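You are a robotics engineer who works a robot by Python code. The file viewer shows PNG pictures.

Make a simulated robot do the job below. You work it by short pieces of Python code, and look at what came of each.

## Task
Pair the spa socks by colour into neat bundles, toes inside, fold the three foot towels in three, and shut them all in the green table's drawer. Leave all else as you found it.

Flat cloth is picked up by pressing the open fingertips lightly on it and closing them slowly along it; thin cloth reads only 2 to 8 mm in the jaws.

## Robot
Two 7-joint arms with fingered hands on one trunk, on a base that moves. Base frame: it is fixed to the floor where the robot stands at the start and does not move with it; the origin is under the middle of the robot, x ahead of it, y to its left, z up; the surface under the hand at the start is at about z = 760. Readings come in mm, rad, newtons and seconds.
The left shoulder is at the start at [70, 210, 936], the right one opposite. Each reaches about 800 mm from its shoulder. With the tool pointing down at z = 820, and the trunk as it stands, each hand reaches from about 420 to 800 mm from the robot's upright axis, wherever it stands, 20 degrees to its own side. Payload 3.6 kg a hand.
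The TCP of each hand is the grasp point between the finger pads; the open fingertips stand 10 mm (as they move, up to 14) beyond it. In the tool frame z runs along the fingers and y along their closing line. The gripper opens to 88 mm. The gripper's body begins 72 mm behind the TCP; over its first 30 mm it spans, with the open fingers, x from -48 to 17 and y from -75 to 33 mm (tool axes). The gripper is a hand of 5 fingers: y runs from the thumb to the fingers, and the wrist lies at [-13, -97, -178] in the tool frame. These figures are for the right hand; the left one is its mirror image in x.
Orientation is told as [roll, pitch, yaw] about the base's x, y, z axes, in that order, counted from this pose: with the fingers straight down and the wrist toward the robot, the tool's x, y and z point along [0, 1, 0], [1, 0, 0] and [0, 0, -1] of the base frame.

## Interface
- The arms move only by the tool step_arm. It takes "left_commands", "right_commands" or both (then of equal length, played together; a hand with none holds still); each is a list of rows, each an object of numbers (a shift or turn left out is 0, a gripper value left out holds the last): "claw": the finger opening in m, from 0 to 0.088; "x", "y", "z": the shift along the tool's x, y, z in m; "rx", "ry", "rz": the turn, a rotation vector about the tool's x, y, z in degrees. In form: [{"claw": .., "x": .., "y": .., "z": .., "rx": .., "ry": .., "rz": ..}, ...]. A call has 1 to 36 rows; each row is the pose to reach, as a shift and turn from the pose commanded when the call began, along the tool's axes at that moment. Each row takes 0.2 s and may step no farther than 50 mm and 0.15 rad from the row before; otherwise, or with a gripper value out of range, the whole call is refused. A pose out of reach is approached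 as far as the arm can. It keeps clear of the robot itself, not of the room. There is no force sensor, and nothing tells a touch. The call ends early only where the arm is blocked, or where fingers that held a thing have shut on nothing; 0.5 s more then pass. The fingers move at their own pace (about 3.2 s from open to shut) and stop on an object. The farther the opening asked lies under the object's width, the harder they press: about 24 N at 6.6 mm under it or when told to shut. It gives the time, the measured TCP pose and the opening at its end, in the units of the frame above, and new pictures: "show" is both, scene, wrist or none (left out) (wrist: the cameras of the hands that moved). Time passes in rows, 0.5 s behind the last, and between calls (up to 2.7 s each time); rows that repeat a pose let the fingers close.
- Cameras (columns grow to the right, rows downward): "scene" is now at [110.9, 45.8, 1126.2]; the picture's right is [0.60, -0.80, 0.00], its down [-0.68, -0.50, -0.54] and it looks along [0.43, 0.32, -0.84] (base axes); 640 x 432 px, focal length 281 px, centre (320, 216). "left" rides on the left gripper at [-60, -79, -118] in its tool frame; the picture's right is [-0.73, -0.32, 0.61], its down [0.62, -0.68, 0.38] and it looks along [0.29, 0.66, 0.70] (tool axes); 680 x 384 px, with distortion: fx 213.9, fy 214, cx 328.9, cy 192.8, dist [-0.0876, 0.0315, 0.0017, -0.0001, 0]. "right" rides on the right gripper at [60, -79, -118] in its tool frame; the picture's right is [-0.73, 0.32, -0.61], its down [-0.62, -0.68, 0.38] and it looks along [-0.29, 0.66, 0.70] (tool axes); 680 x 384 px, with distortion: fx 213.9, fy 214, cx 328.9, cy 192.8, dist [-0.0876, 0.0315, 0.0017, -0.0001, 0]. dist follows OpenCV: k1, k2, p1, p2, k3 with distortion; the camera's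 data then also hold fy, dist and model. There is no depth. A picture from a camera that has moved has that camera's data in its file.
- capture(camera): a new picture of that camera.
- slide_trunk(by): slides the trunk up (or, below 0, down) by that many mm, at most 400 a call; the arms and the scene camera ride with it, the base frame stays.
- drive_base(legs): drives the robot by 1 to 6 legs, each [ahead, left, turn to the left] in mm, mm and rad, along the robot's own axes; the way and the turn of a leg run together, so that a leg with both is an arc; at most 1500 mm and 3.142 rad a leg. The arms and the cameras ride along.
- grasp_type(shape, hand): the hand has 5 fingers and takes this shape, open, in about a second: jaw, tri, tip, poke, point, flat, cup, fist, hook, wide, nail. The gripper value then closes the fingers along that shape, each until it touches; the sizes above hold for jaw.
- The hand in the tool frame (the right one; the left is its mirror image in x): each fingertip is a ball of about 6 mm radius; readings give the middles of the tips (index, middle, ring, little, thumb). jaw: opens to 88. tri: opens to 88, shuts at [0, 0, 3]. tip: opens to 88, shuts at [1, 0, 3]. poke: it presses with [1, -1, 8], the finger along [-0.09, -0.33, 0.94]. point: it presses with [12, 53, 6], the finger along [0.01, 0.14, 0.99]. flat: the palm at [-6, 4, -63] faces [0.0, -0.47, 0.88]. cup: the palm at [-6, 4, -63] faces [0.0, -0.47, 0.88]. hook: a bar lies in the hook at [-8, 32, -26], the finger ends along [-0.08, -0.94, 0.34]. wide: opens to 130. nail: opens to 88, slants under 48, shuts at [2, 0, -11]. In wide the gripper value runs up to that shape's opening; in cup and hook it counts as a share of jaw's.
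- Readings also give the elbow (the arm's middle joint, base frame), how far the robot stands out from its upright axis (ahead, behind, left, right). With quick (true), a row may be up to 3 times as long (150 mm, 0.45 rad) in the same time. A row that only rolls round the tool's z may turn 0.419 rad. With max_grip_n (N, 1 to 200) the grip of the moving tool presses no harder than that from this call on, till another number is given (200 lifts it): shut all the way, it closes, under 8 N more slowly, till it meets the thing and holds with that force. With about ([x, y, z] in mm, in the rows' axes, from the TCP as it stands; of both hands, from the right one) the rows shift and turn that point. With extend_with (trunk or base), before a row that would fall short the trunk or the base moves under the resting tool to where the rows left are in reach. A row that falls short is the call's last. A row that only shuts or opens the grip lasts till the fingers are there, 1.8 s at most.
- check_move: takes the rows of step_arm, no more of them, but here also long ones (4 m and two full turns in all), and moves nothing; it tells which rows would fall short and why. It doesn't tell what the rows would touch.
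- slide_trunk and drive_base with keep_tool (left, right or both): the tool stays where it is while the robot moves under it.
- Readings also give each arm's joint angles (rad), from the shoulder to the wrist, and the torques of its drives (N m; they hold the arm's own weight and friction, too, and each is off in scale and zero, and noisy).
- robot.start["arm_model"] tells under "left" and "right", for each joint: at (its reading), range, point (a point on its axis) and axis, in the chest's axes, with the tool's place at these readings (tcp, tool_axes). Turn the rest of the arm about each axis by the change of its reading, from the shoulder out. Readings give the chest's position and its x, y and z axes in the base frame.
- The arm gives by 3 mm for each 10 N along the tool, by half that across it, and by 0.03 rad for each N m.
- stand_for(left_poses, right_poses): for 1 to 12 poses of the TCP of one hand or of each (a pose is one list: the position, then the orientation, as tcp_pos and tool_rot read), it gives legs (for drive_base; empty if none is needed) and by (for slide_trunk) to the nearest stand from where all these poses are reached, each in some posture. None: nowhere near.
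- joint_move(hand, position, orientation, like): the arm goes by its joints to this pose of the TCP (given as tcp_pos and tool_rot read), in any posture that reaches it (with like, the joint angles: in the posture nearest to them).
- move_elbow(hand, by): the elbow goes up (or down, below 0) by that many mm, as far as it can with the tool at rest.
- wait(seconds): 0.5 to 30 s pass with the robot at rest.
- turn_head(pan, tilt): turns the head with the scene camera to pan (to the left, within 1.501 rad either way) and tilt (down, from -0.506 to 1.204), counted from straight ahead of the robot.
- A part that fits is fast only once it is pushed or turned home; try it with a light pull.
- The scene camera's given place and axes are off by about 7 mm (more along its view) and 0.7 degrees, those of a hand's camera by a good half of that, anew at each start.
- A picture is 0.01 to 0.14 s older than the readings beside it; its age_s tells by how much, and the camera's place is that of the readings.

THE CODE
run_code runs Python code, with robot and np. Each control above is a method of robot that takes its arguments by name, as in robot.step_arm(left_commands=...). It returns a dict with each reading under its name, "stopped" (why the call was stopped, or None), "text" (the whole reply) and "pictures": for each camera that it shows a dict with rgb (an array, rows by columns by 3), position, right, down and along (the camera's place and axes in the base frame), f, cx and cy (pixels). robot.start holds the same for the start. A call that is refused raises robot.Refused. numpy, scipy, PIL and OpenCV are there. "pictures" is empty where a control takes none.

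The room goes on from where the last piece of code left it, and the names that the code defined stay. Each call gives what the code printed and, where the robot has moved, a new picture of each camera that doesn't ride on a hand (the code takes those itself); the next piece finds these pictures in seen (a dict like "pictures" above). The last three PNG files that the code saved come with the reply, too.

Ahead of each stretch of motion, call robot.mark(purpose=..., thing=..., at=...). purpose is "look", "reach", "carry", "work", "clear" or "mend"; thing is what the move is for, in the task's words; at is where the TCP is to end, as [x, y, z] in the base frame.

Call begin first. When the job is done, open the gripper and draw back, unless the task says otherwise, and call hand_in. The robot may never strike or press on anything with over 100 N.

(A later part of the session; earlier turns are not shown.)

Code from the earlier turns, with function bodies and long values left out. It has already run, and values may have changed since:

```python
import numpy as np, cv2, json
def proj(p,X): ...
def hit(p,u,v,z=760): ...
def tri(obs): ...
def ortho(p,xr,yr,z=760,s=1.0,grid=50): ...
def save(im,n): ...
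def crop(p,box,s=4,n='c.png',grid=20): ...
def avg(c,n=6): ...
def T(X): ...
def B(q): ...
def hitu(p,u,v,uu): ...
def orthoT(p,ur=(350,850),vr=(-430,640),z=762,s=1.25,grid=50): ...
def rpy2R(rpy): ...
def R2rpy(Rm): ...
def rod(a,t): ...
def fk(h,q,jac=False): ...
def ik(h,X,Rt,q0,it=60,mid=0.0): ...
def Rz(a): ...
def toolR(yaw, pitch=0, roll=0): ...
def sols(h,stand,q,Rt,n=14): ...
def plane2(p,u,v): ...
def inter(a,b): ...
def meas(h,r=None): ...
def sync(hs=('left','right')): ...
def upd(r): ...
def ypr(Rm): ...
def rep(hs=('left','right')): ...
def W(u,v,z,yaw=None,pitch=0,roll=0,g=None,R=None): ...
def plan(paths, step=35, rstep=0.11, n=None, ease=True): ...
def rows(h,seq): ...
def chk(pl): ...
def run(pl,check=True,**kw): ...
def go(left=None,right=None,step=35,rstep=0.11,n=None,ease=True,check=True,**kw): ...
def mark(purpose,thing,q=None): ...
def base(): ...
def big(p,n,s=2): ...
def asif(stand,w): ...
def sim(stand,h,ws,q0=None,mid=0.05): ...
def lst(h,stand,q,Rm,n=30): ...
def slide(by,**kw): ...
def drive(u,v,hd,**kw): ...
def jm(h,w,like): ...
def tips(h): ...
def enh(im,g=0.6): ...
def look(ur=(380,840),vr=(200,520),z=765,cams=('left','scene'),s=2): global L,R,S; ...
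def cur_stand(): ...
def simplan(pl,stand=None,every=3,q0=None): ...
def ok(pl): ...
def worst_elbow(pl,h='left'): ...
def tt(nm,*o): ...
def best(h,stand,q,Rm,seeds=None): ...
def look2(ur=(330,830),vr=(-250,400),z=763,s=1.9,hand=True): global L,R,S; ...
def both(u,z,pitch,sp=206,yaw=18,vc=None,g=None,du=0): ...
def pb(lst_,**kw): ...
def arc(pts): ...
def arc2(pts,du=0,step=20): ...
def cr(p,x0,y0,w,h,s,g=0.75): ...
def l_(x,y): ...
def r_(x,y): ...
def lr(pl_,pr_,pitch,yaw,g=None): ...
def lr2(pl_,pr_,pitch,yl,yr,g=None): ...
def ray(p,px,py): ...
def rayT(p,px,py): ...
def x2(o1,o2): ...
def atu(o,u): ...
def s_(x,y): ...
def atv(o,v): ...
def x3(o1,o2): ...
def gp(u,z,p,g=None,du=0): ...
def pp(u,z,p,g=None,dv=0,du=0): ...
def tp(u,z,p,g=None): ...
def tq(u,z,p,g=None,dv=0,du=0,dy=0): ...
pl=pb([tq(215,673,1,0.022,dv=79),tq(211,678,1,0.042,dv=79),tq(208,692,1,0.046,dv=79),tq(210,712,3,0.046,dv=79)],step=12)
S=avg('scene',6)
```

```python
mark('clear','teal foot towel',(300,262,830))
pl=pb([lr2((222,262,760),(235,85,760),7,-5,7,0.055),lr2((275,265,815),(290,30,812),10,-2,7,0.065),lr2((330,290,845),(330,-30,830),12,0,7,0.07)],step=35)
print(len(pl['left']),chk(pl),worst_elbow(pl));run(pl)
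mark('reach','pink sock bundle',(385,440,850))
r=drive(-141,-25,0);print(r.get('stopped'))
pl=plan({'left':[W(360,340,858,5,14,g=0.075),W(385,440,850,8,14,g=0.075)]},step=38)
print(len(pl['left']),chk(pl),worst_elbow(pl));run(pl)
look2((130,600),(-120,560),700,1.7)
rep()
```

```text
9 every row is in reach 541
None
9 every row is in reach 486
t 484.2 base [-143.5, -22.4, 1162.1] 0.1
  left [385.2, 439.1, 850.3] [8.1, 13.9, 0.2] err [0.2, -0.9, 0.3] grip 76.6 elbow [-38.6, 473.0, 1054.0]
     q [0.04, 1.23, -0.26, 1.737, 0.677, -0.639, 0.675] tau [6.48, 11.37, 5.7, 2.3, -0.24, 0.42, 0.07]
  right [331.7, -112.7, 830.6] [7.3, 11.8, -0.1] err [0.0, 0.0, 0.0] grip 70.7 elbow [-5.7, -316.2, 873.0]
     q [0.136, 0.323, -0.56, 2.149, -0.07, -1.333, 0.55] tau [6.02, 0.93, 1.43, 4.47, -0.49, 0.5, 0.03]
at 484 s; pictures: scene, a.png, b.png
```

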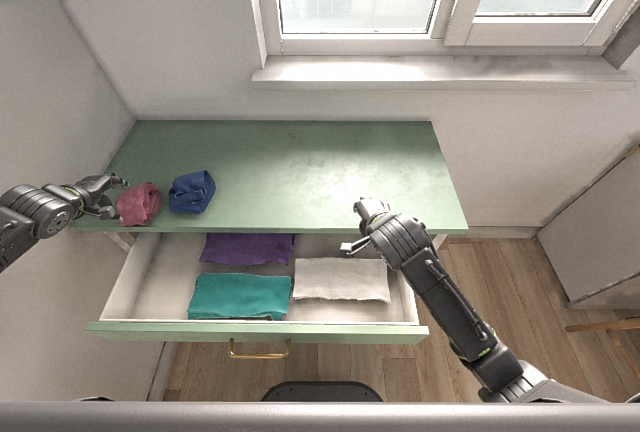

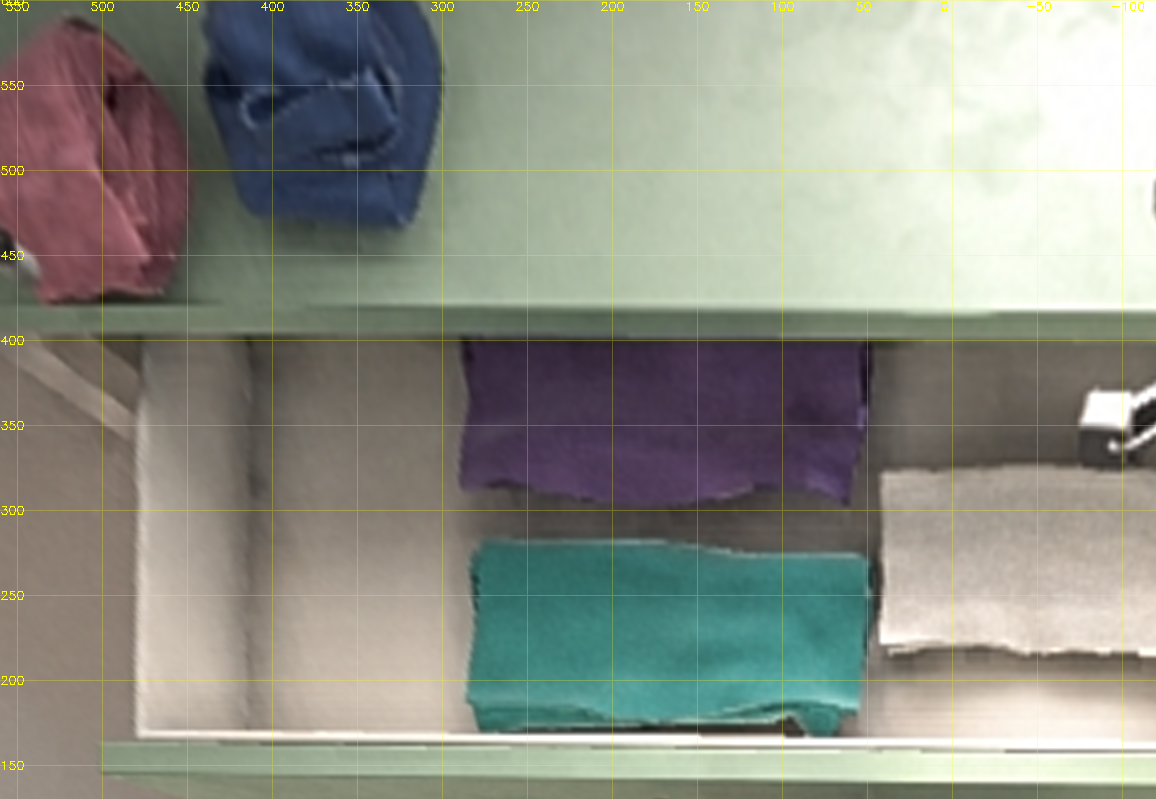

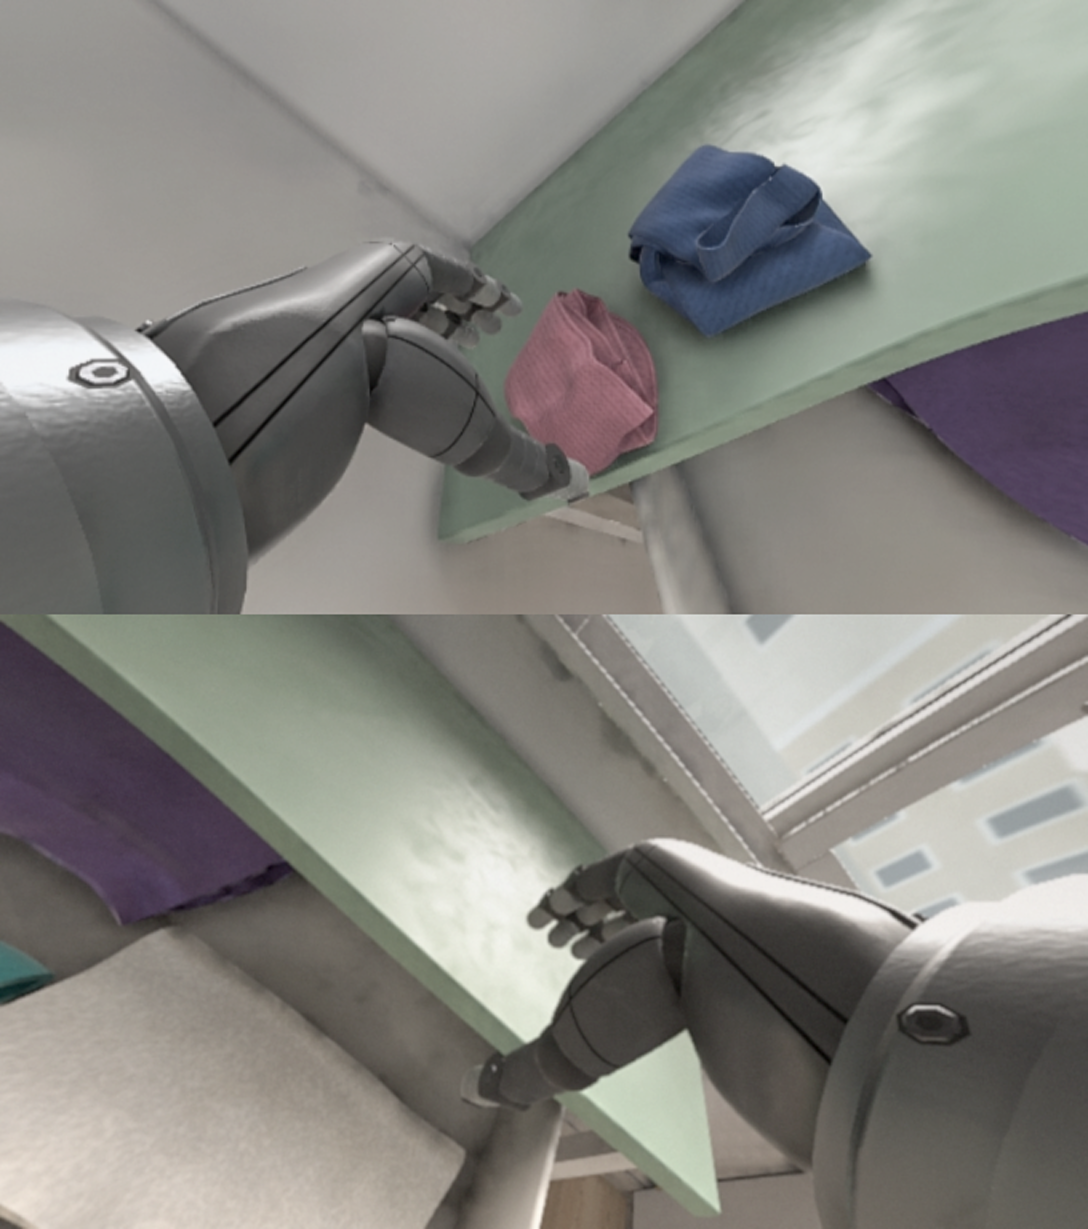

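```python
L=avg('left',6)
save(enh(cr(L,300,80,260,240,4.5),0.7),'a.png')
a=orthoT(L,(350,580),(250,550),s=3.5,z=775,grid=20);save(enh(a,0.7),'b.png')
a=orthoT(S,(350,580),(250,550),s=3.5,z=775,grid=20);save(enh(a,0.7),'c.png')
print(T(np.array(L['position'])),T(np.array(S['position'])))
```

```text
[288.2 363.4 944.9] [ -10.5  -22.1 1356.4]
at 484 s; pictures: a.png, b.png, c.png
```

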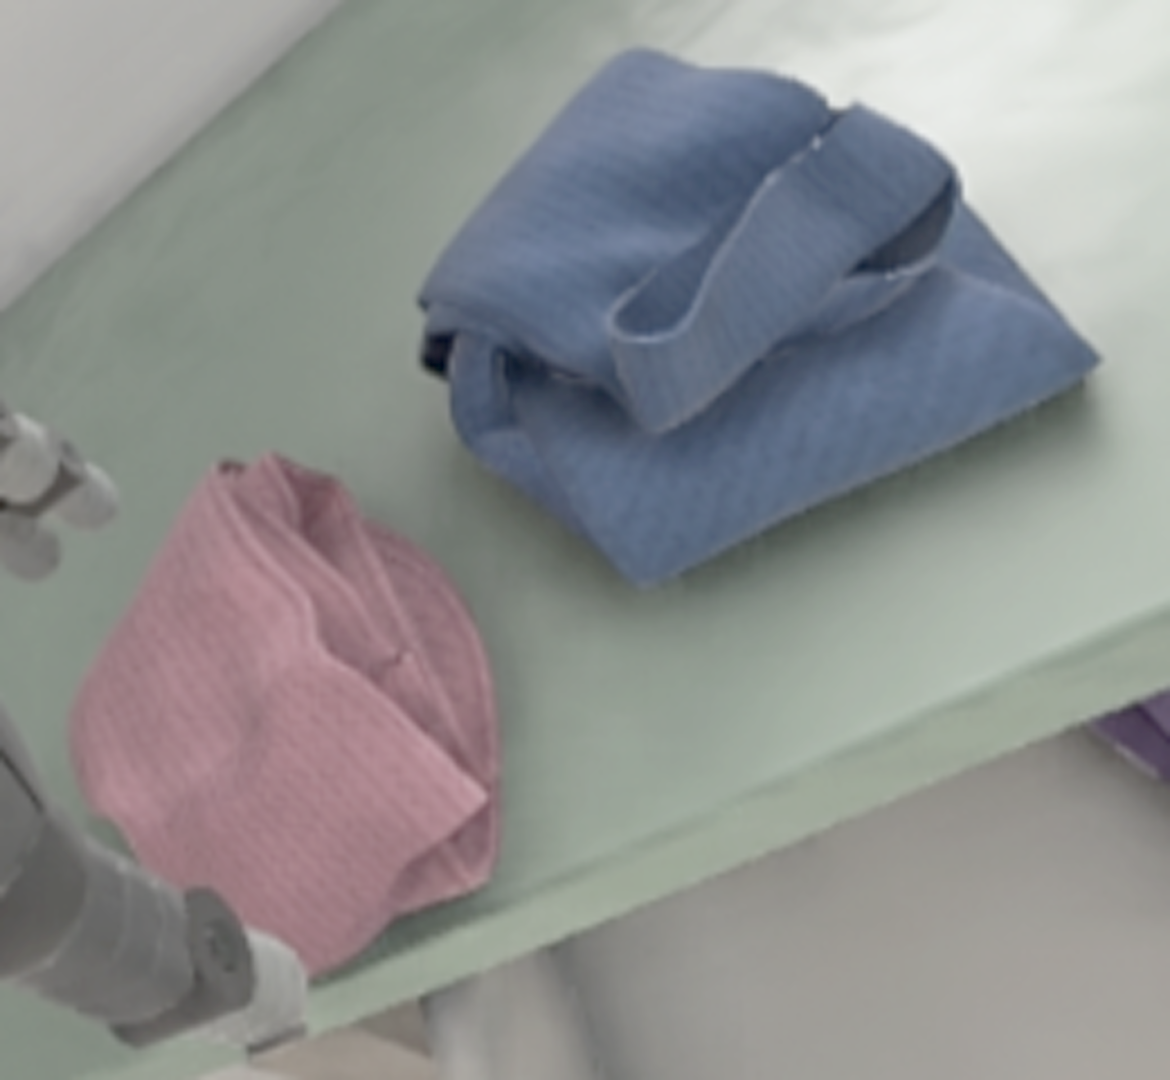

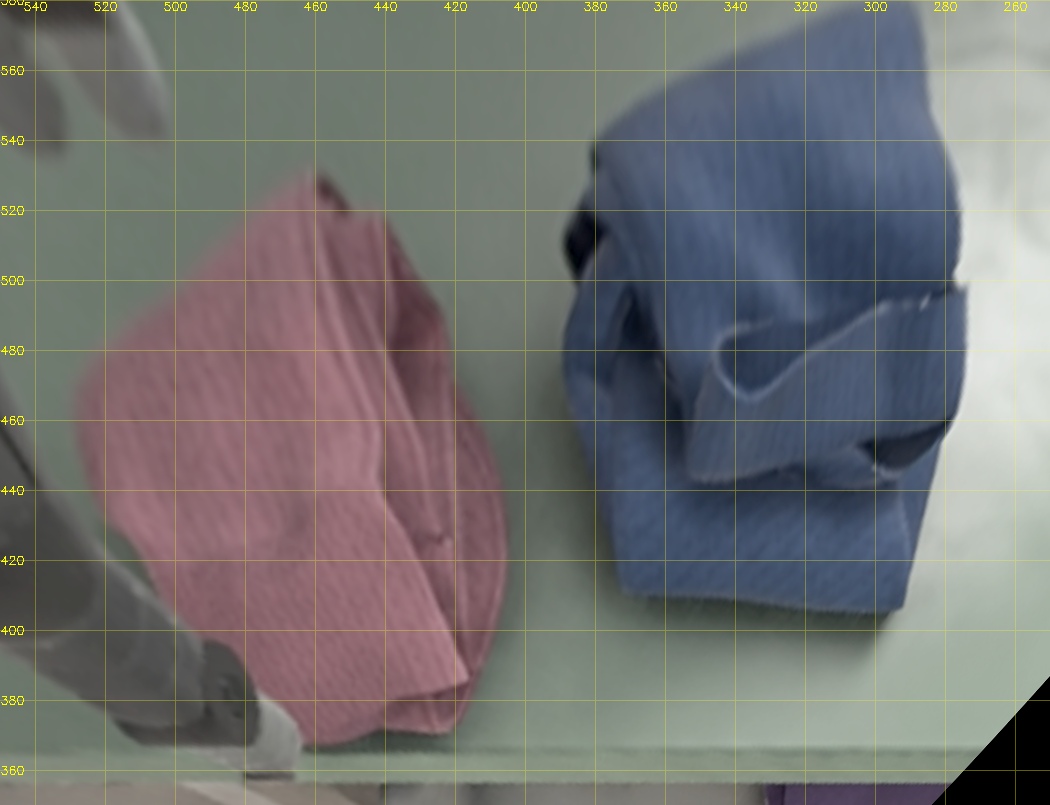

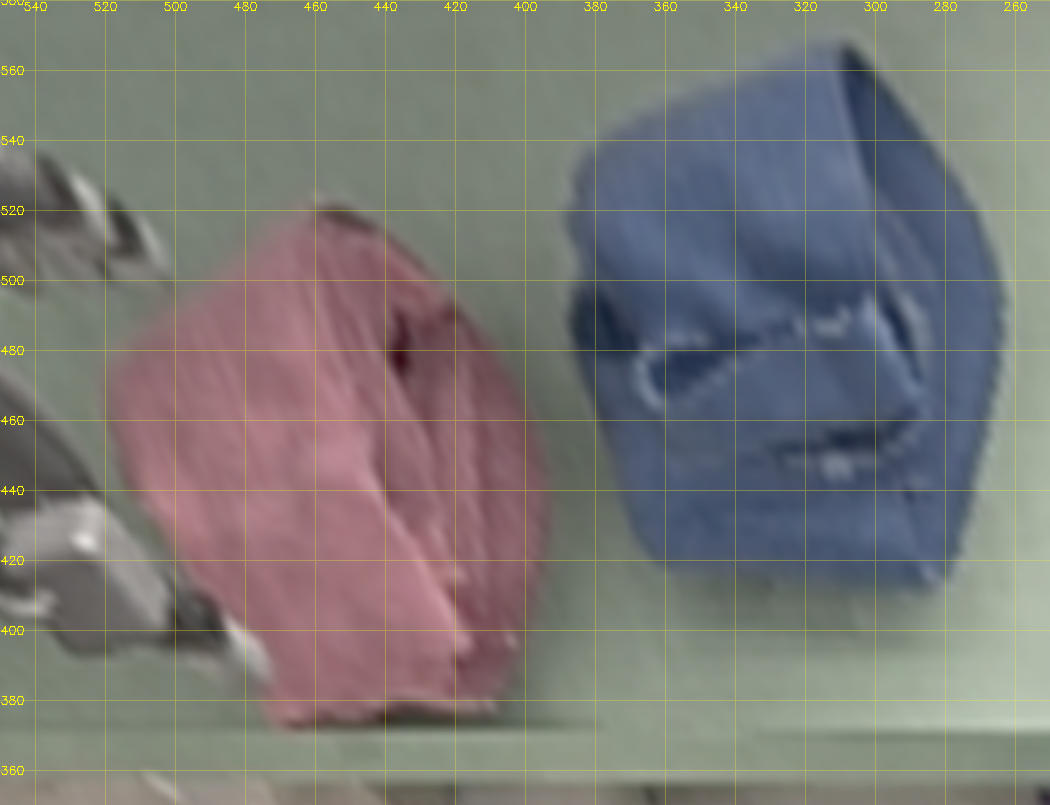

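```python
mark('reach','pink sock bundle',(408,455,778))
pl=plan({'left':[W(393,450,808,15,13,g=0.062),W(398,452,779.5,15,12,g=0.06)]},step=16)
print(len(pl['left']),chk(pl),worst_elbow(pl));run(pl)
L=avg('left',3);save(enh(cr(L,230,100,280,240,4),0.7),'a.png')
rep(['left']);print(tips('left'))
```

```text
7 every row is in reach 485
t 486.1 base [-143.5, -22.4, 1162.2] 0.1
  left [398.3, 450.5, 780.2] [15.0, 12.2, -0.0] err [0.3, -1.5, 0.7] grip 61.8 elbow [-19.9, 441.0, 997.0]
     q [0.138, 1.009, -0.325, 1.529, 0.51, -0.653, 0.681] tau [6.5, 10.04, 4.73, 2.61, -0.17, 0.38, 0.05]
[[433.8 454.6 784.6]
 [430.9 469.4 784.5]
 [426.3 481.5 788.1]
 [421.6 494.4 798.9]
 [364.3 441.3 769.3]]
at 486 s; pictures: scene, a.png
```

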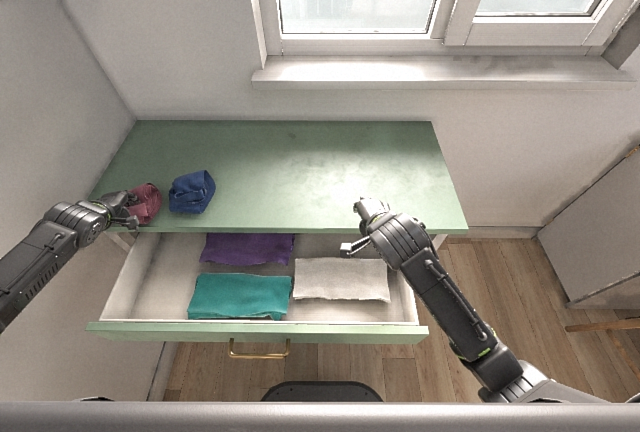

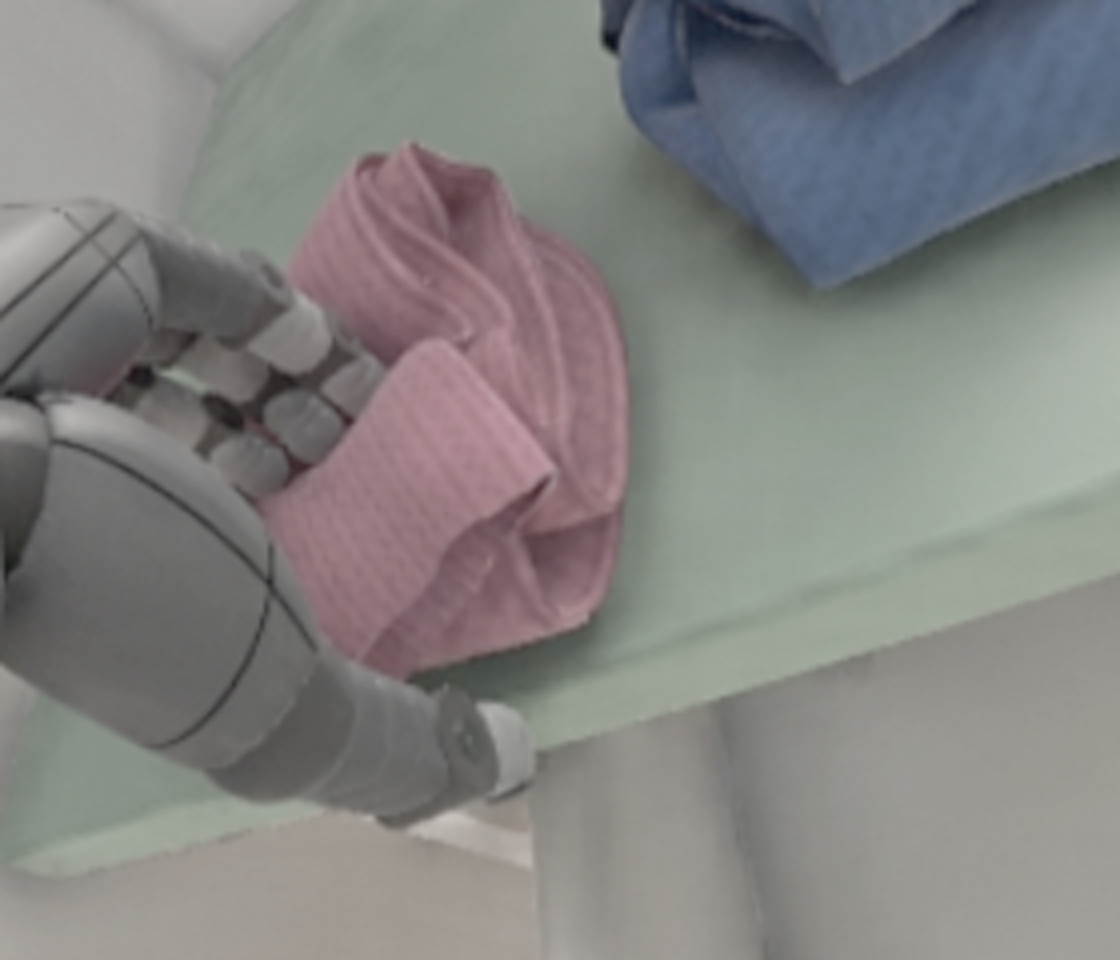

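```python
pl=plan({'left':[W(402,453,777.5,15,11,g=0.045),W(406,454,775,15,12,g=0.026),W(409,455,775.5,15,17,g=0.01),W(410,455,777,15,24,g=0.002)]},n=14,ease=False)
print(chk(pl));run(pl)
L=avg('left',3);save(enh(cr(L,230,100,280,240,4),0.7),'a.png')
rep(['left']);print(tips('left'))
mark('carry','pink sock bundle',(355,385,668))
pl=plan({'left':[W(409,455,812,15,23)]},step=12)
run(pl)
L=avg('left',3);save(enh(cr(L,230,100,280,240,4),0.7),'b.png')
S=avg('scene',3);save(enh(cr(S,80,150,150,100,7),0.7),'c.png')
rep(['left'])
```

```text
every row is in reach
t 489.5 base [-143.5, -22.4, 1162.2] 0.1
  left [410.5, 453.2, 778.1] [14.7, 24.3, 0.0] err [0.5, -1.8, 1.1] grip 11.5 elbow [-36.0, 421.5, 965.0]
     q [0.033, 0.887, -0.192, 1.506, 0.201, -0.461, 0.796] tau [4.94, 9.61, 4.24, 2.68, -0.15, 0.25, 0.06]
[[423.8 452.5 780.9]
 [419.8 465.1 781. ]
 [413.2 479.  782.1]
 [406.3 488.9 791.5]
 [408.1 450.5 777.5]]
t 491.2 base [-143.5, -22.4, 1162.2] 0.1
  left [408.8, 453.9, 812.0] [14.8, 23.1, -0.2] err [-0.2, -1.1, 0.0] grip 8.5 elbow [-38.0, 438.4, 987.0]
     q [0.023, 0.977, -0.182, 1.604, 0.295, -0.546, 0.799] tau [5.81, 10.66, 5.36, 3.54, -0.24, 0.43, 0.08]
at 492 s; pictures: scene, a.png, b.png, c.png
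```

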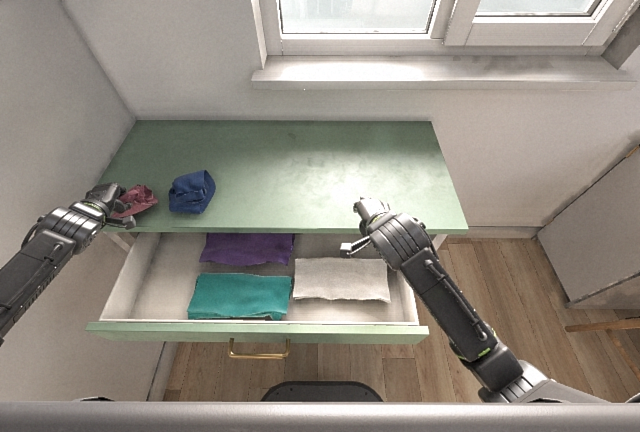

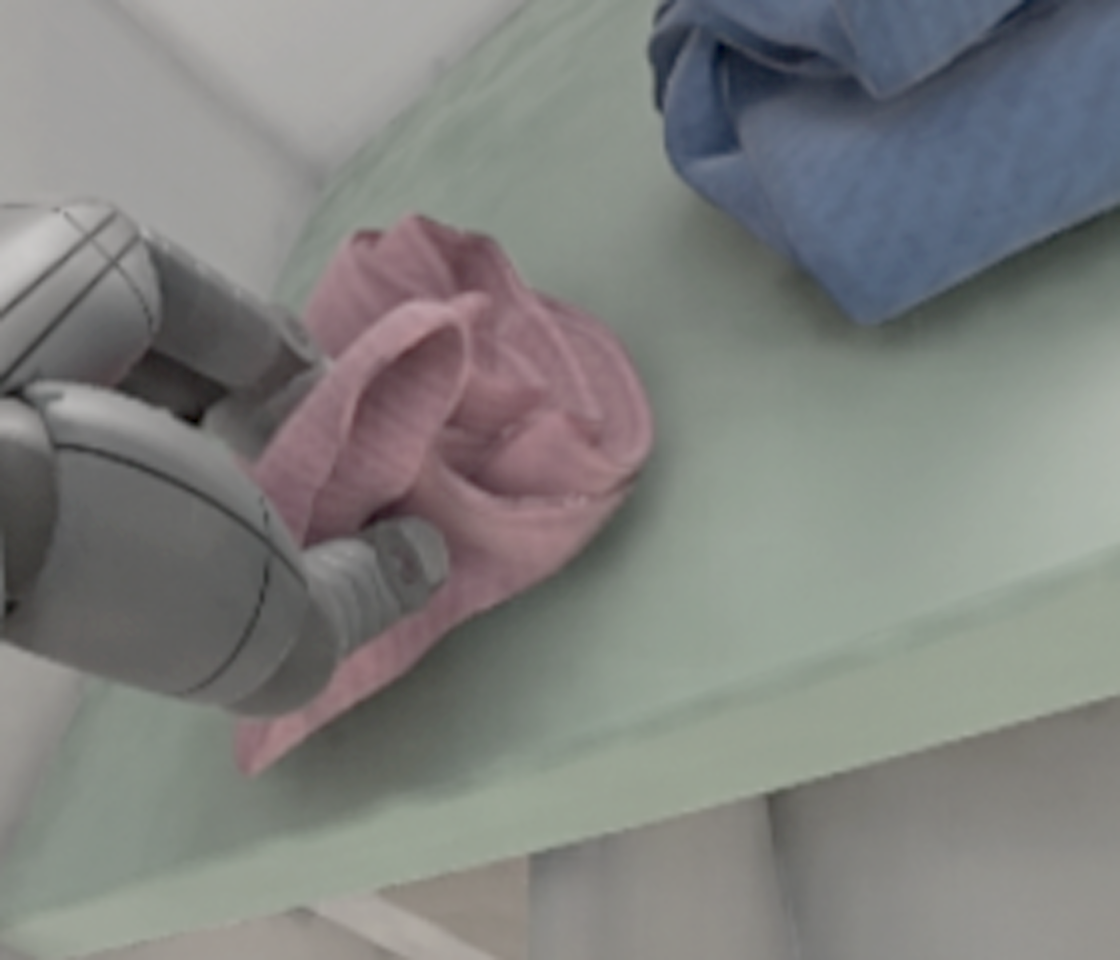

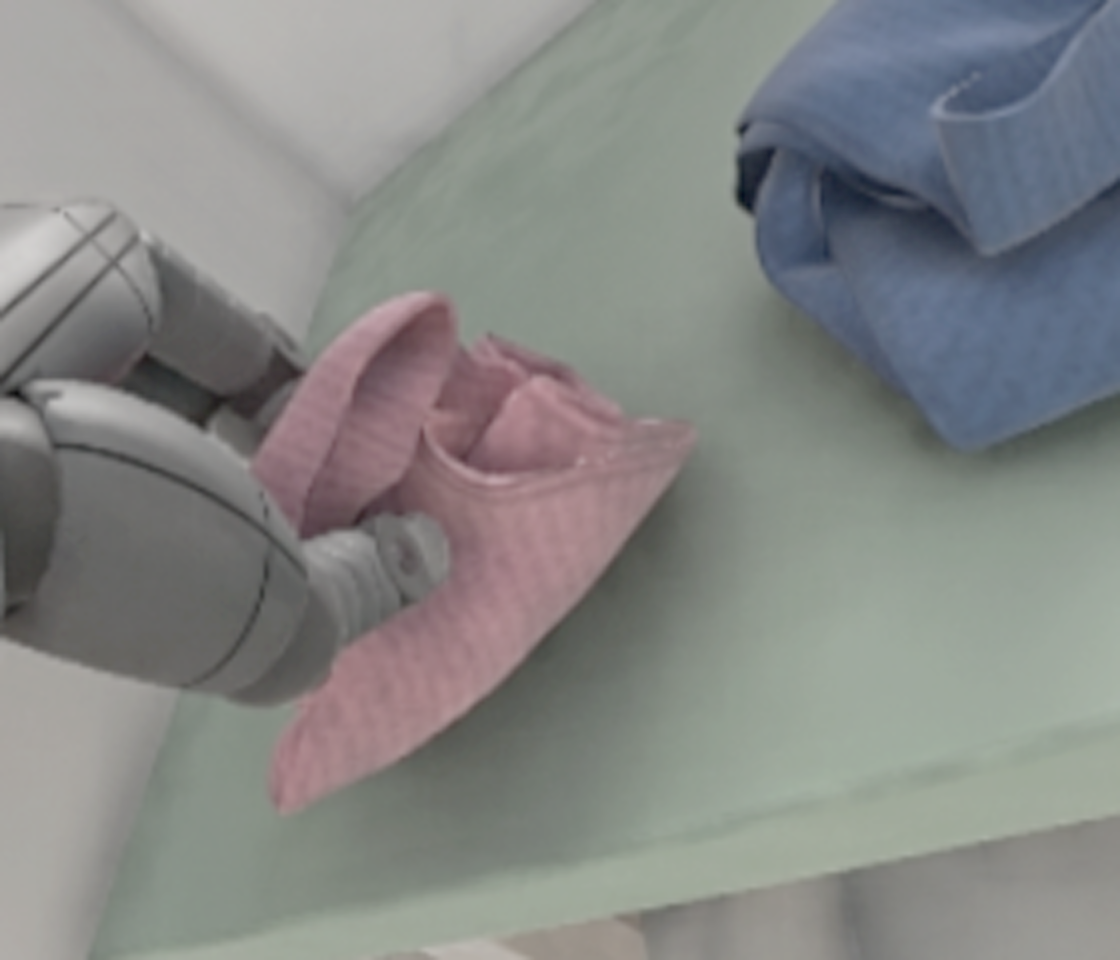

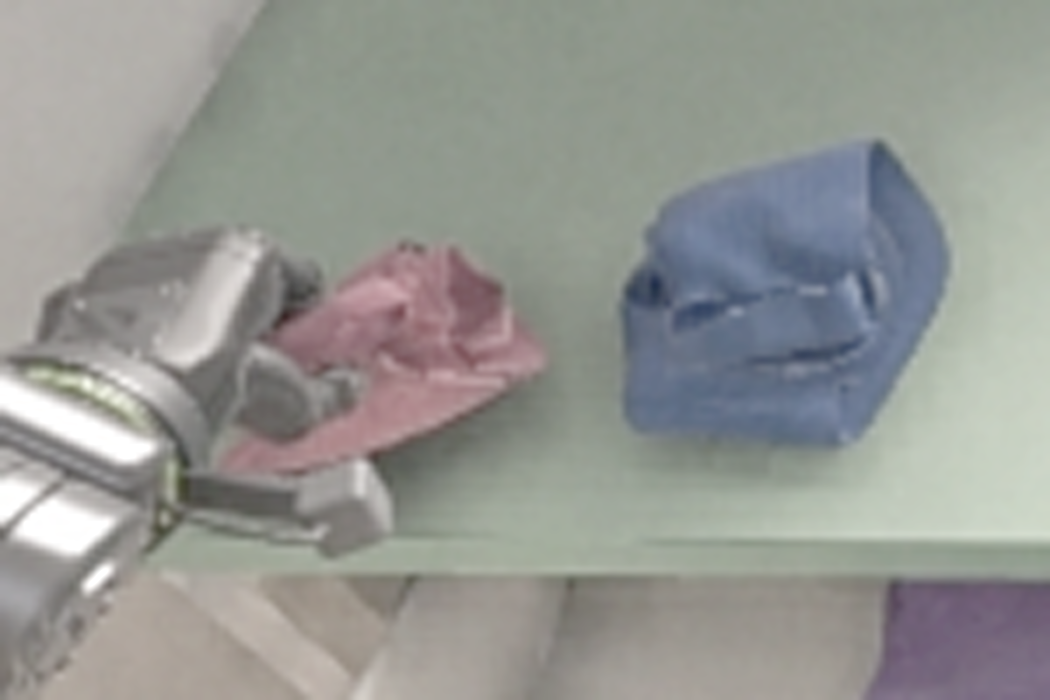

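```python
pl=plan({'left':[W(398,453,852,14,22),W(360,430,862,11,21),W(326,392,835,7,20),W(318,384,785,5,20)]},step=17)
print(len(pl['left']),chk(pl),worst_elbow(pl));run(pl)
L=avg('left',3);save(enh(cr(L,230,100,280,240,4),0.7),'b.png')
S=avg('scene',3);save(enh(cr(S,80,200,150,110,7),0.7),'c.png')
R=avg('right',3);big(R,'a.png')
rep(['left'])
```

```text
14 every row is in reach 492
t 494.9 base [-143.5, -22.4, 1162.8] 0.1
  left [318.1, 382.9, 785.2] [5.1, 19.9, 0.0] err [0.1, -1.1, 0.2] grip 4.4 elbow [-110.9, 444.2, 998.0]
     q [-0.408, 0.995, -0.009, 1.925, 0.187, -0.517, 0.866] tau [2.86, 9.18, 4.82, 3.67, -0.17, 0.42, 0.04]
at 495 s; pictures: scene, b.png, c.png, a.png
```

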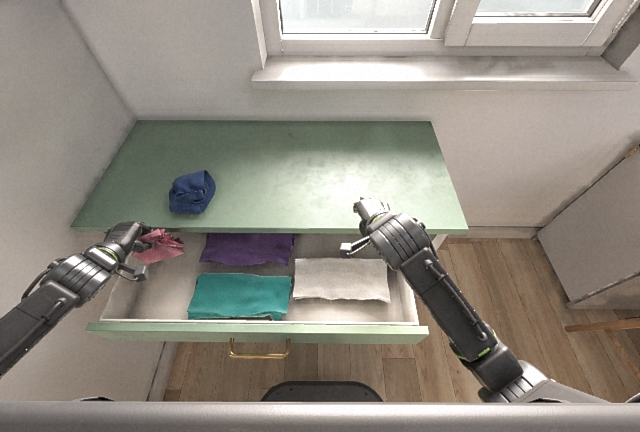

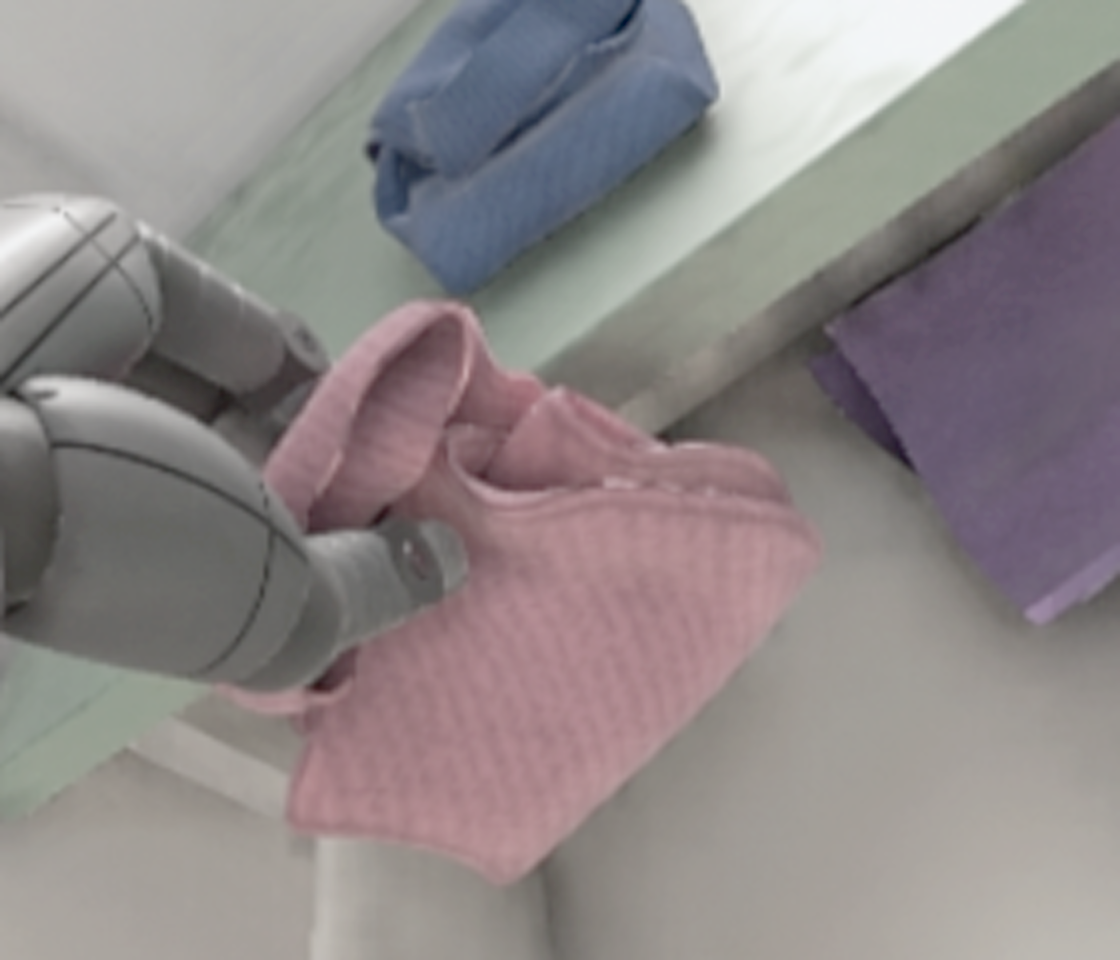

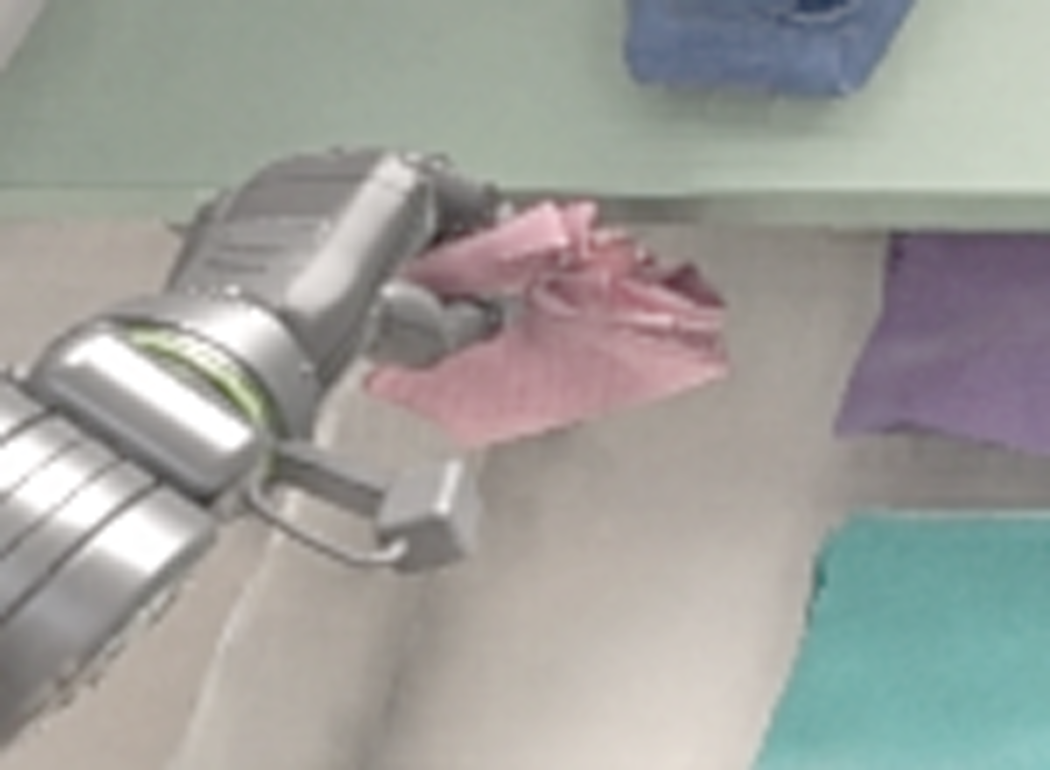

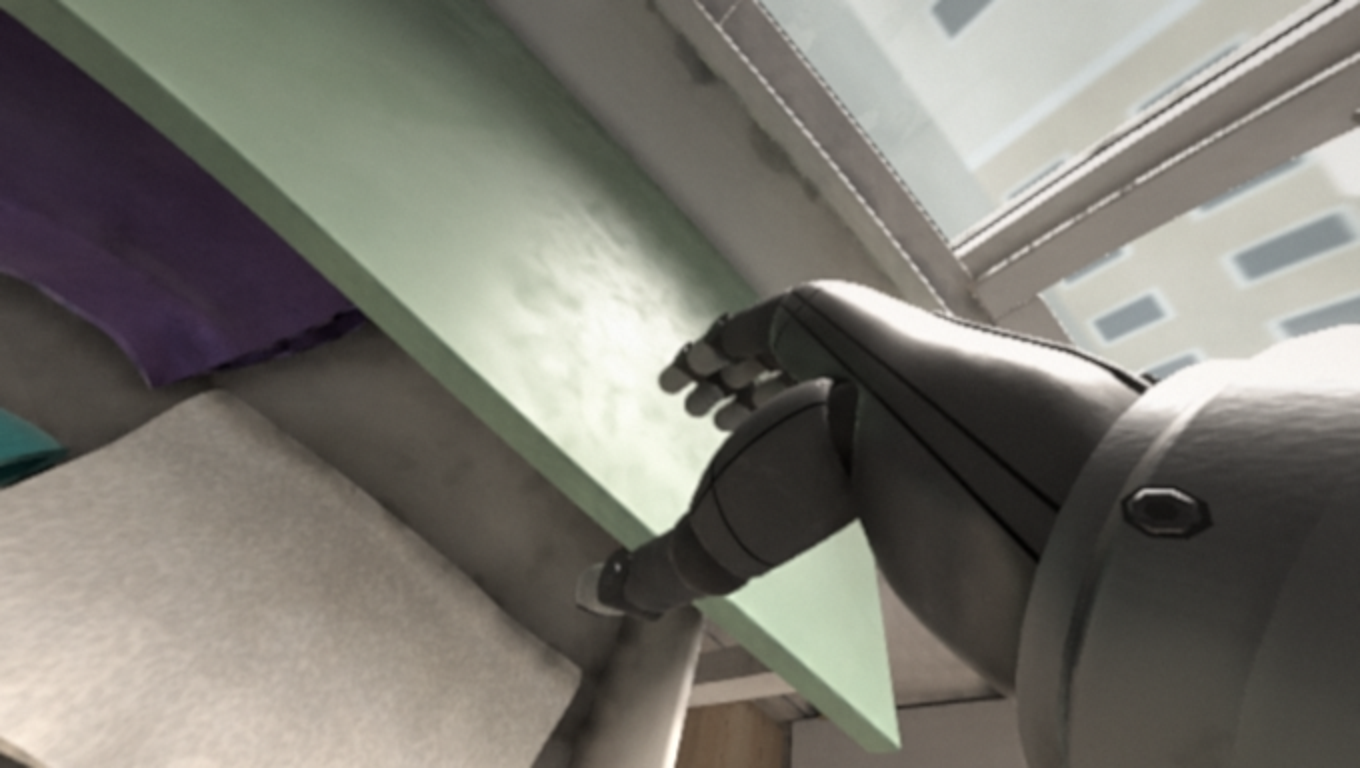

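```python
tt('right bottom',(L,435,236),(S,184,253))
tt('left bottom',(L,355,321),(S,146.4,263.9))
tt('left',(L,303,305.5),(S,132,254.7))
tt('cuff right',(L,345,177),(S,159.3,229.3))
```

```text
right bottom [336.8 332.8 701.9] [0.1 0.1]
left bottom [321.7 452.4 663.1] [6.4 6.4]
left [287.6 415.5 775.6] [6.8 6.8]
cuff right [348.3 355.7 798.1] [0.8 0.8]
at 495 s; pictures: none, as the robot has not moved
```

```python
pl=plan({'left':[W(320,379,745,5,20),W(312,378,722,5,20),W(294,378,700,5,20),W(282,378,682,5,21),W(282,378,669,5,23),W(300,378,668,5,25)]},step=11)
print(len(pl['left']),chk(pl),worst_elbow(pl));run(pl)
L=avg('left',3);save(enh(cr(L,230,60,320,280,3.6),0.7),'b.png')
S=avg('scene',3);save(enh(cr(S,90,210,150,110,7),0.7),'c.png')
rep(['left'])
```

```text
16 every row is in reach 486
t 499.0 base [-143.6, -22.4, 1162.9] 0.1
  left [299.3, 376.5, 670.5] [4.8, 25.1, 0.3] err [-0.7, -1.5, 2.5] grip 2.2 elbow [-128.1, 363.9, 918.0]
     q [-0.347, 0.621, -0.033, 1.567, -0.096, -0.157, 0.75] tau [1.88, 6.11, 2.41, 2.93, -0.04, 0.11, -0.04]
at 499 s; pictures: scene, b.png, c.png
```

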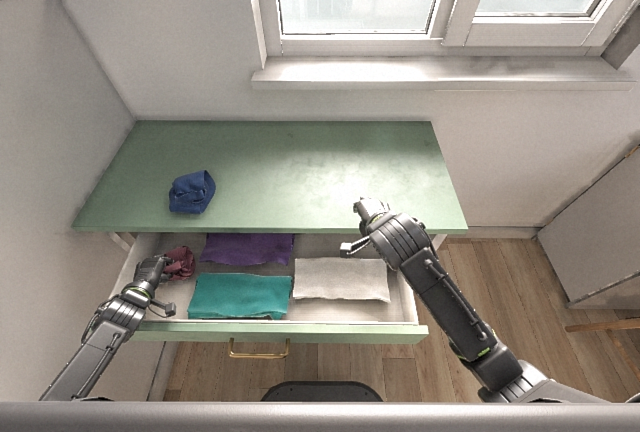

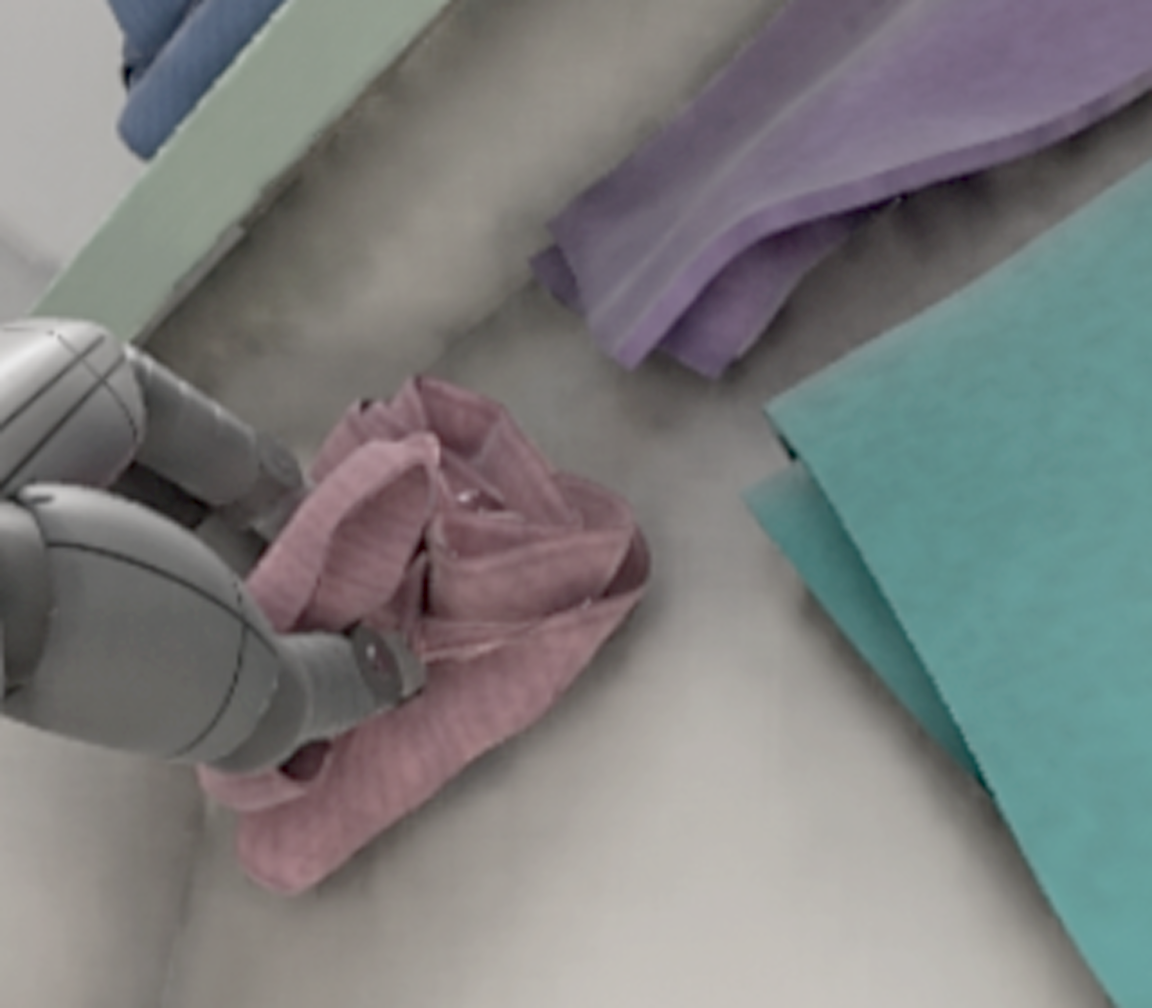

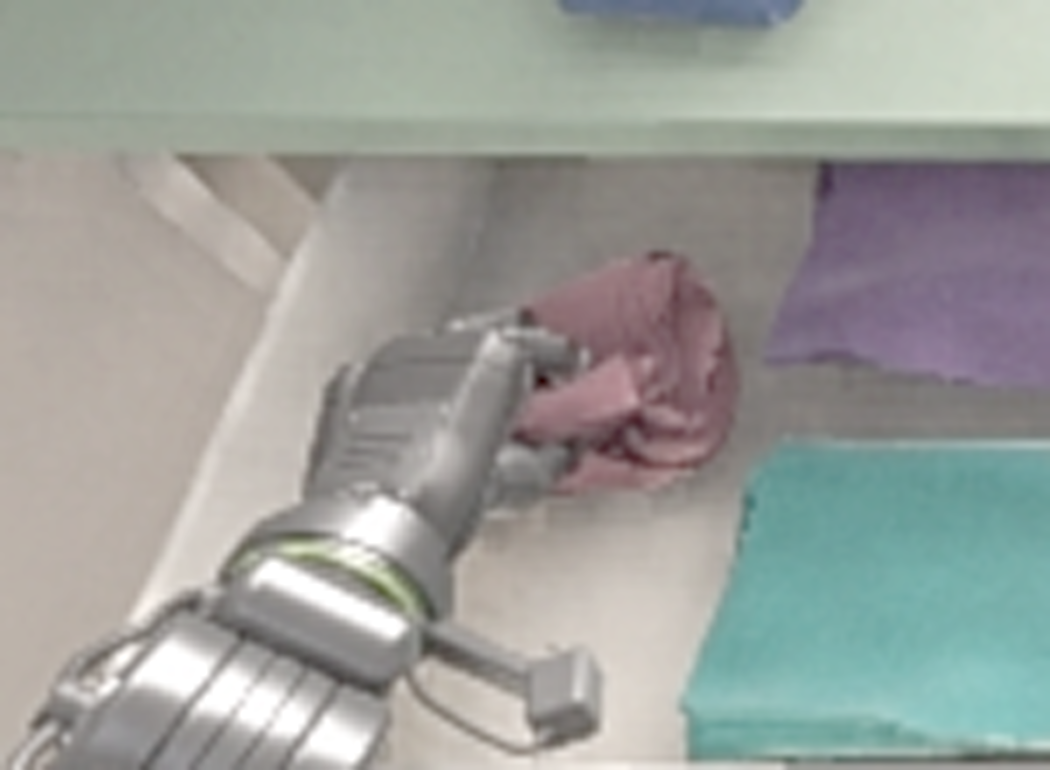

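```python
tt('far',(L,230+420/3.6,60+378/3.6),(S,90+660/7,210+255/7))
print(T(hit(S,90+738/7,210+385/7,657)),T(hit(L,230+290/3.6,60+893/3.6,655)))
pl=plan({'left':[W(325,378,672,5,26),W(355,378,672,5,29)]},step=11)
print(len(pl['left']),chk(pl),worst_elbow(pl));run(pl)
rep(['left'])
mark('clear','pink sock bundle',(303,378,730))
pl=plan({'left':[W(353,378,675,5,27,g=0.02),W(347,378,683,5,26,g=0.042),W(330,378,696,5,25,g=0.052),W(308,378,708,5,23,g=0.054),W(298,378,735,5,20,g=0.054)]},step=12)
print(len(pl['left']),chk(pl),worst_elbow(pl));run(pl)
L=avg('left',3);save(enh(cr(L,230,60,320,280,3.6),0.7),'b.png')
S=avg('scene',3);save(enh(cr(S,90,210,150,110,7),0.7),'c.png')
rep(['left'])
```

```text
far [370.3 351.3 677.2] [0.2 0.2]
[323.9 315.7 657. ] [262.1 408.7 655. ]
8 every row is in reach 456
t 501.2 base [-143.5, -22.4, 1162.8] 0.1
  left [354.7, 376.2, 673.0] [5.0, 28.8, -0.3] err [-0.3, -1.8, 1.0] grip 2.2 elbow [-82.5, 353.8, 905.0]
     q [-0.159, 0.586, -0.094, 1.407, -0.099, -0.099, 0.728] tau [3.77, 6.73, 2.98, 3.87, -0.01, 0.4, 0.01]
14 every row is in reach 480
t 505.0 base [-143.5, -22.4, 1161.4] 0.1
  left [297.9, 377.3, 735.8] [5.2, 19.9, 0.2] err [-0.1, -0.7, 0.8] grip 53.6 elbow [-127.2, 421.5, 970.0]
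     q [-0.431, 0.876, -0.042, 1.845, 0.051, -0.428, 0.873] tau [2.26, 9.06, 4.41, 3.61, -0.1, 0.51, 0.07]
at 505 s; pictures: scene, b.png, c.png
```

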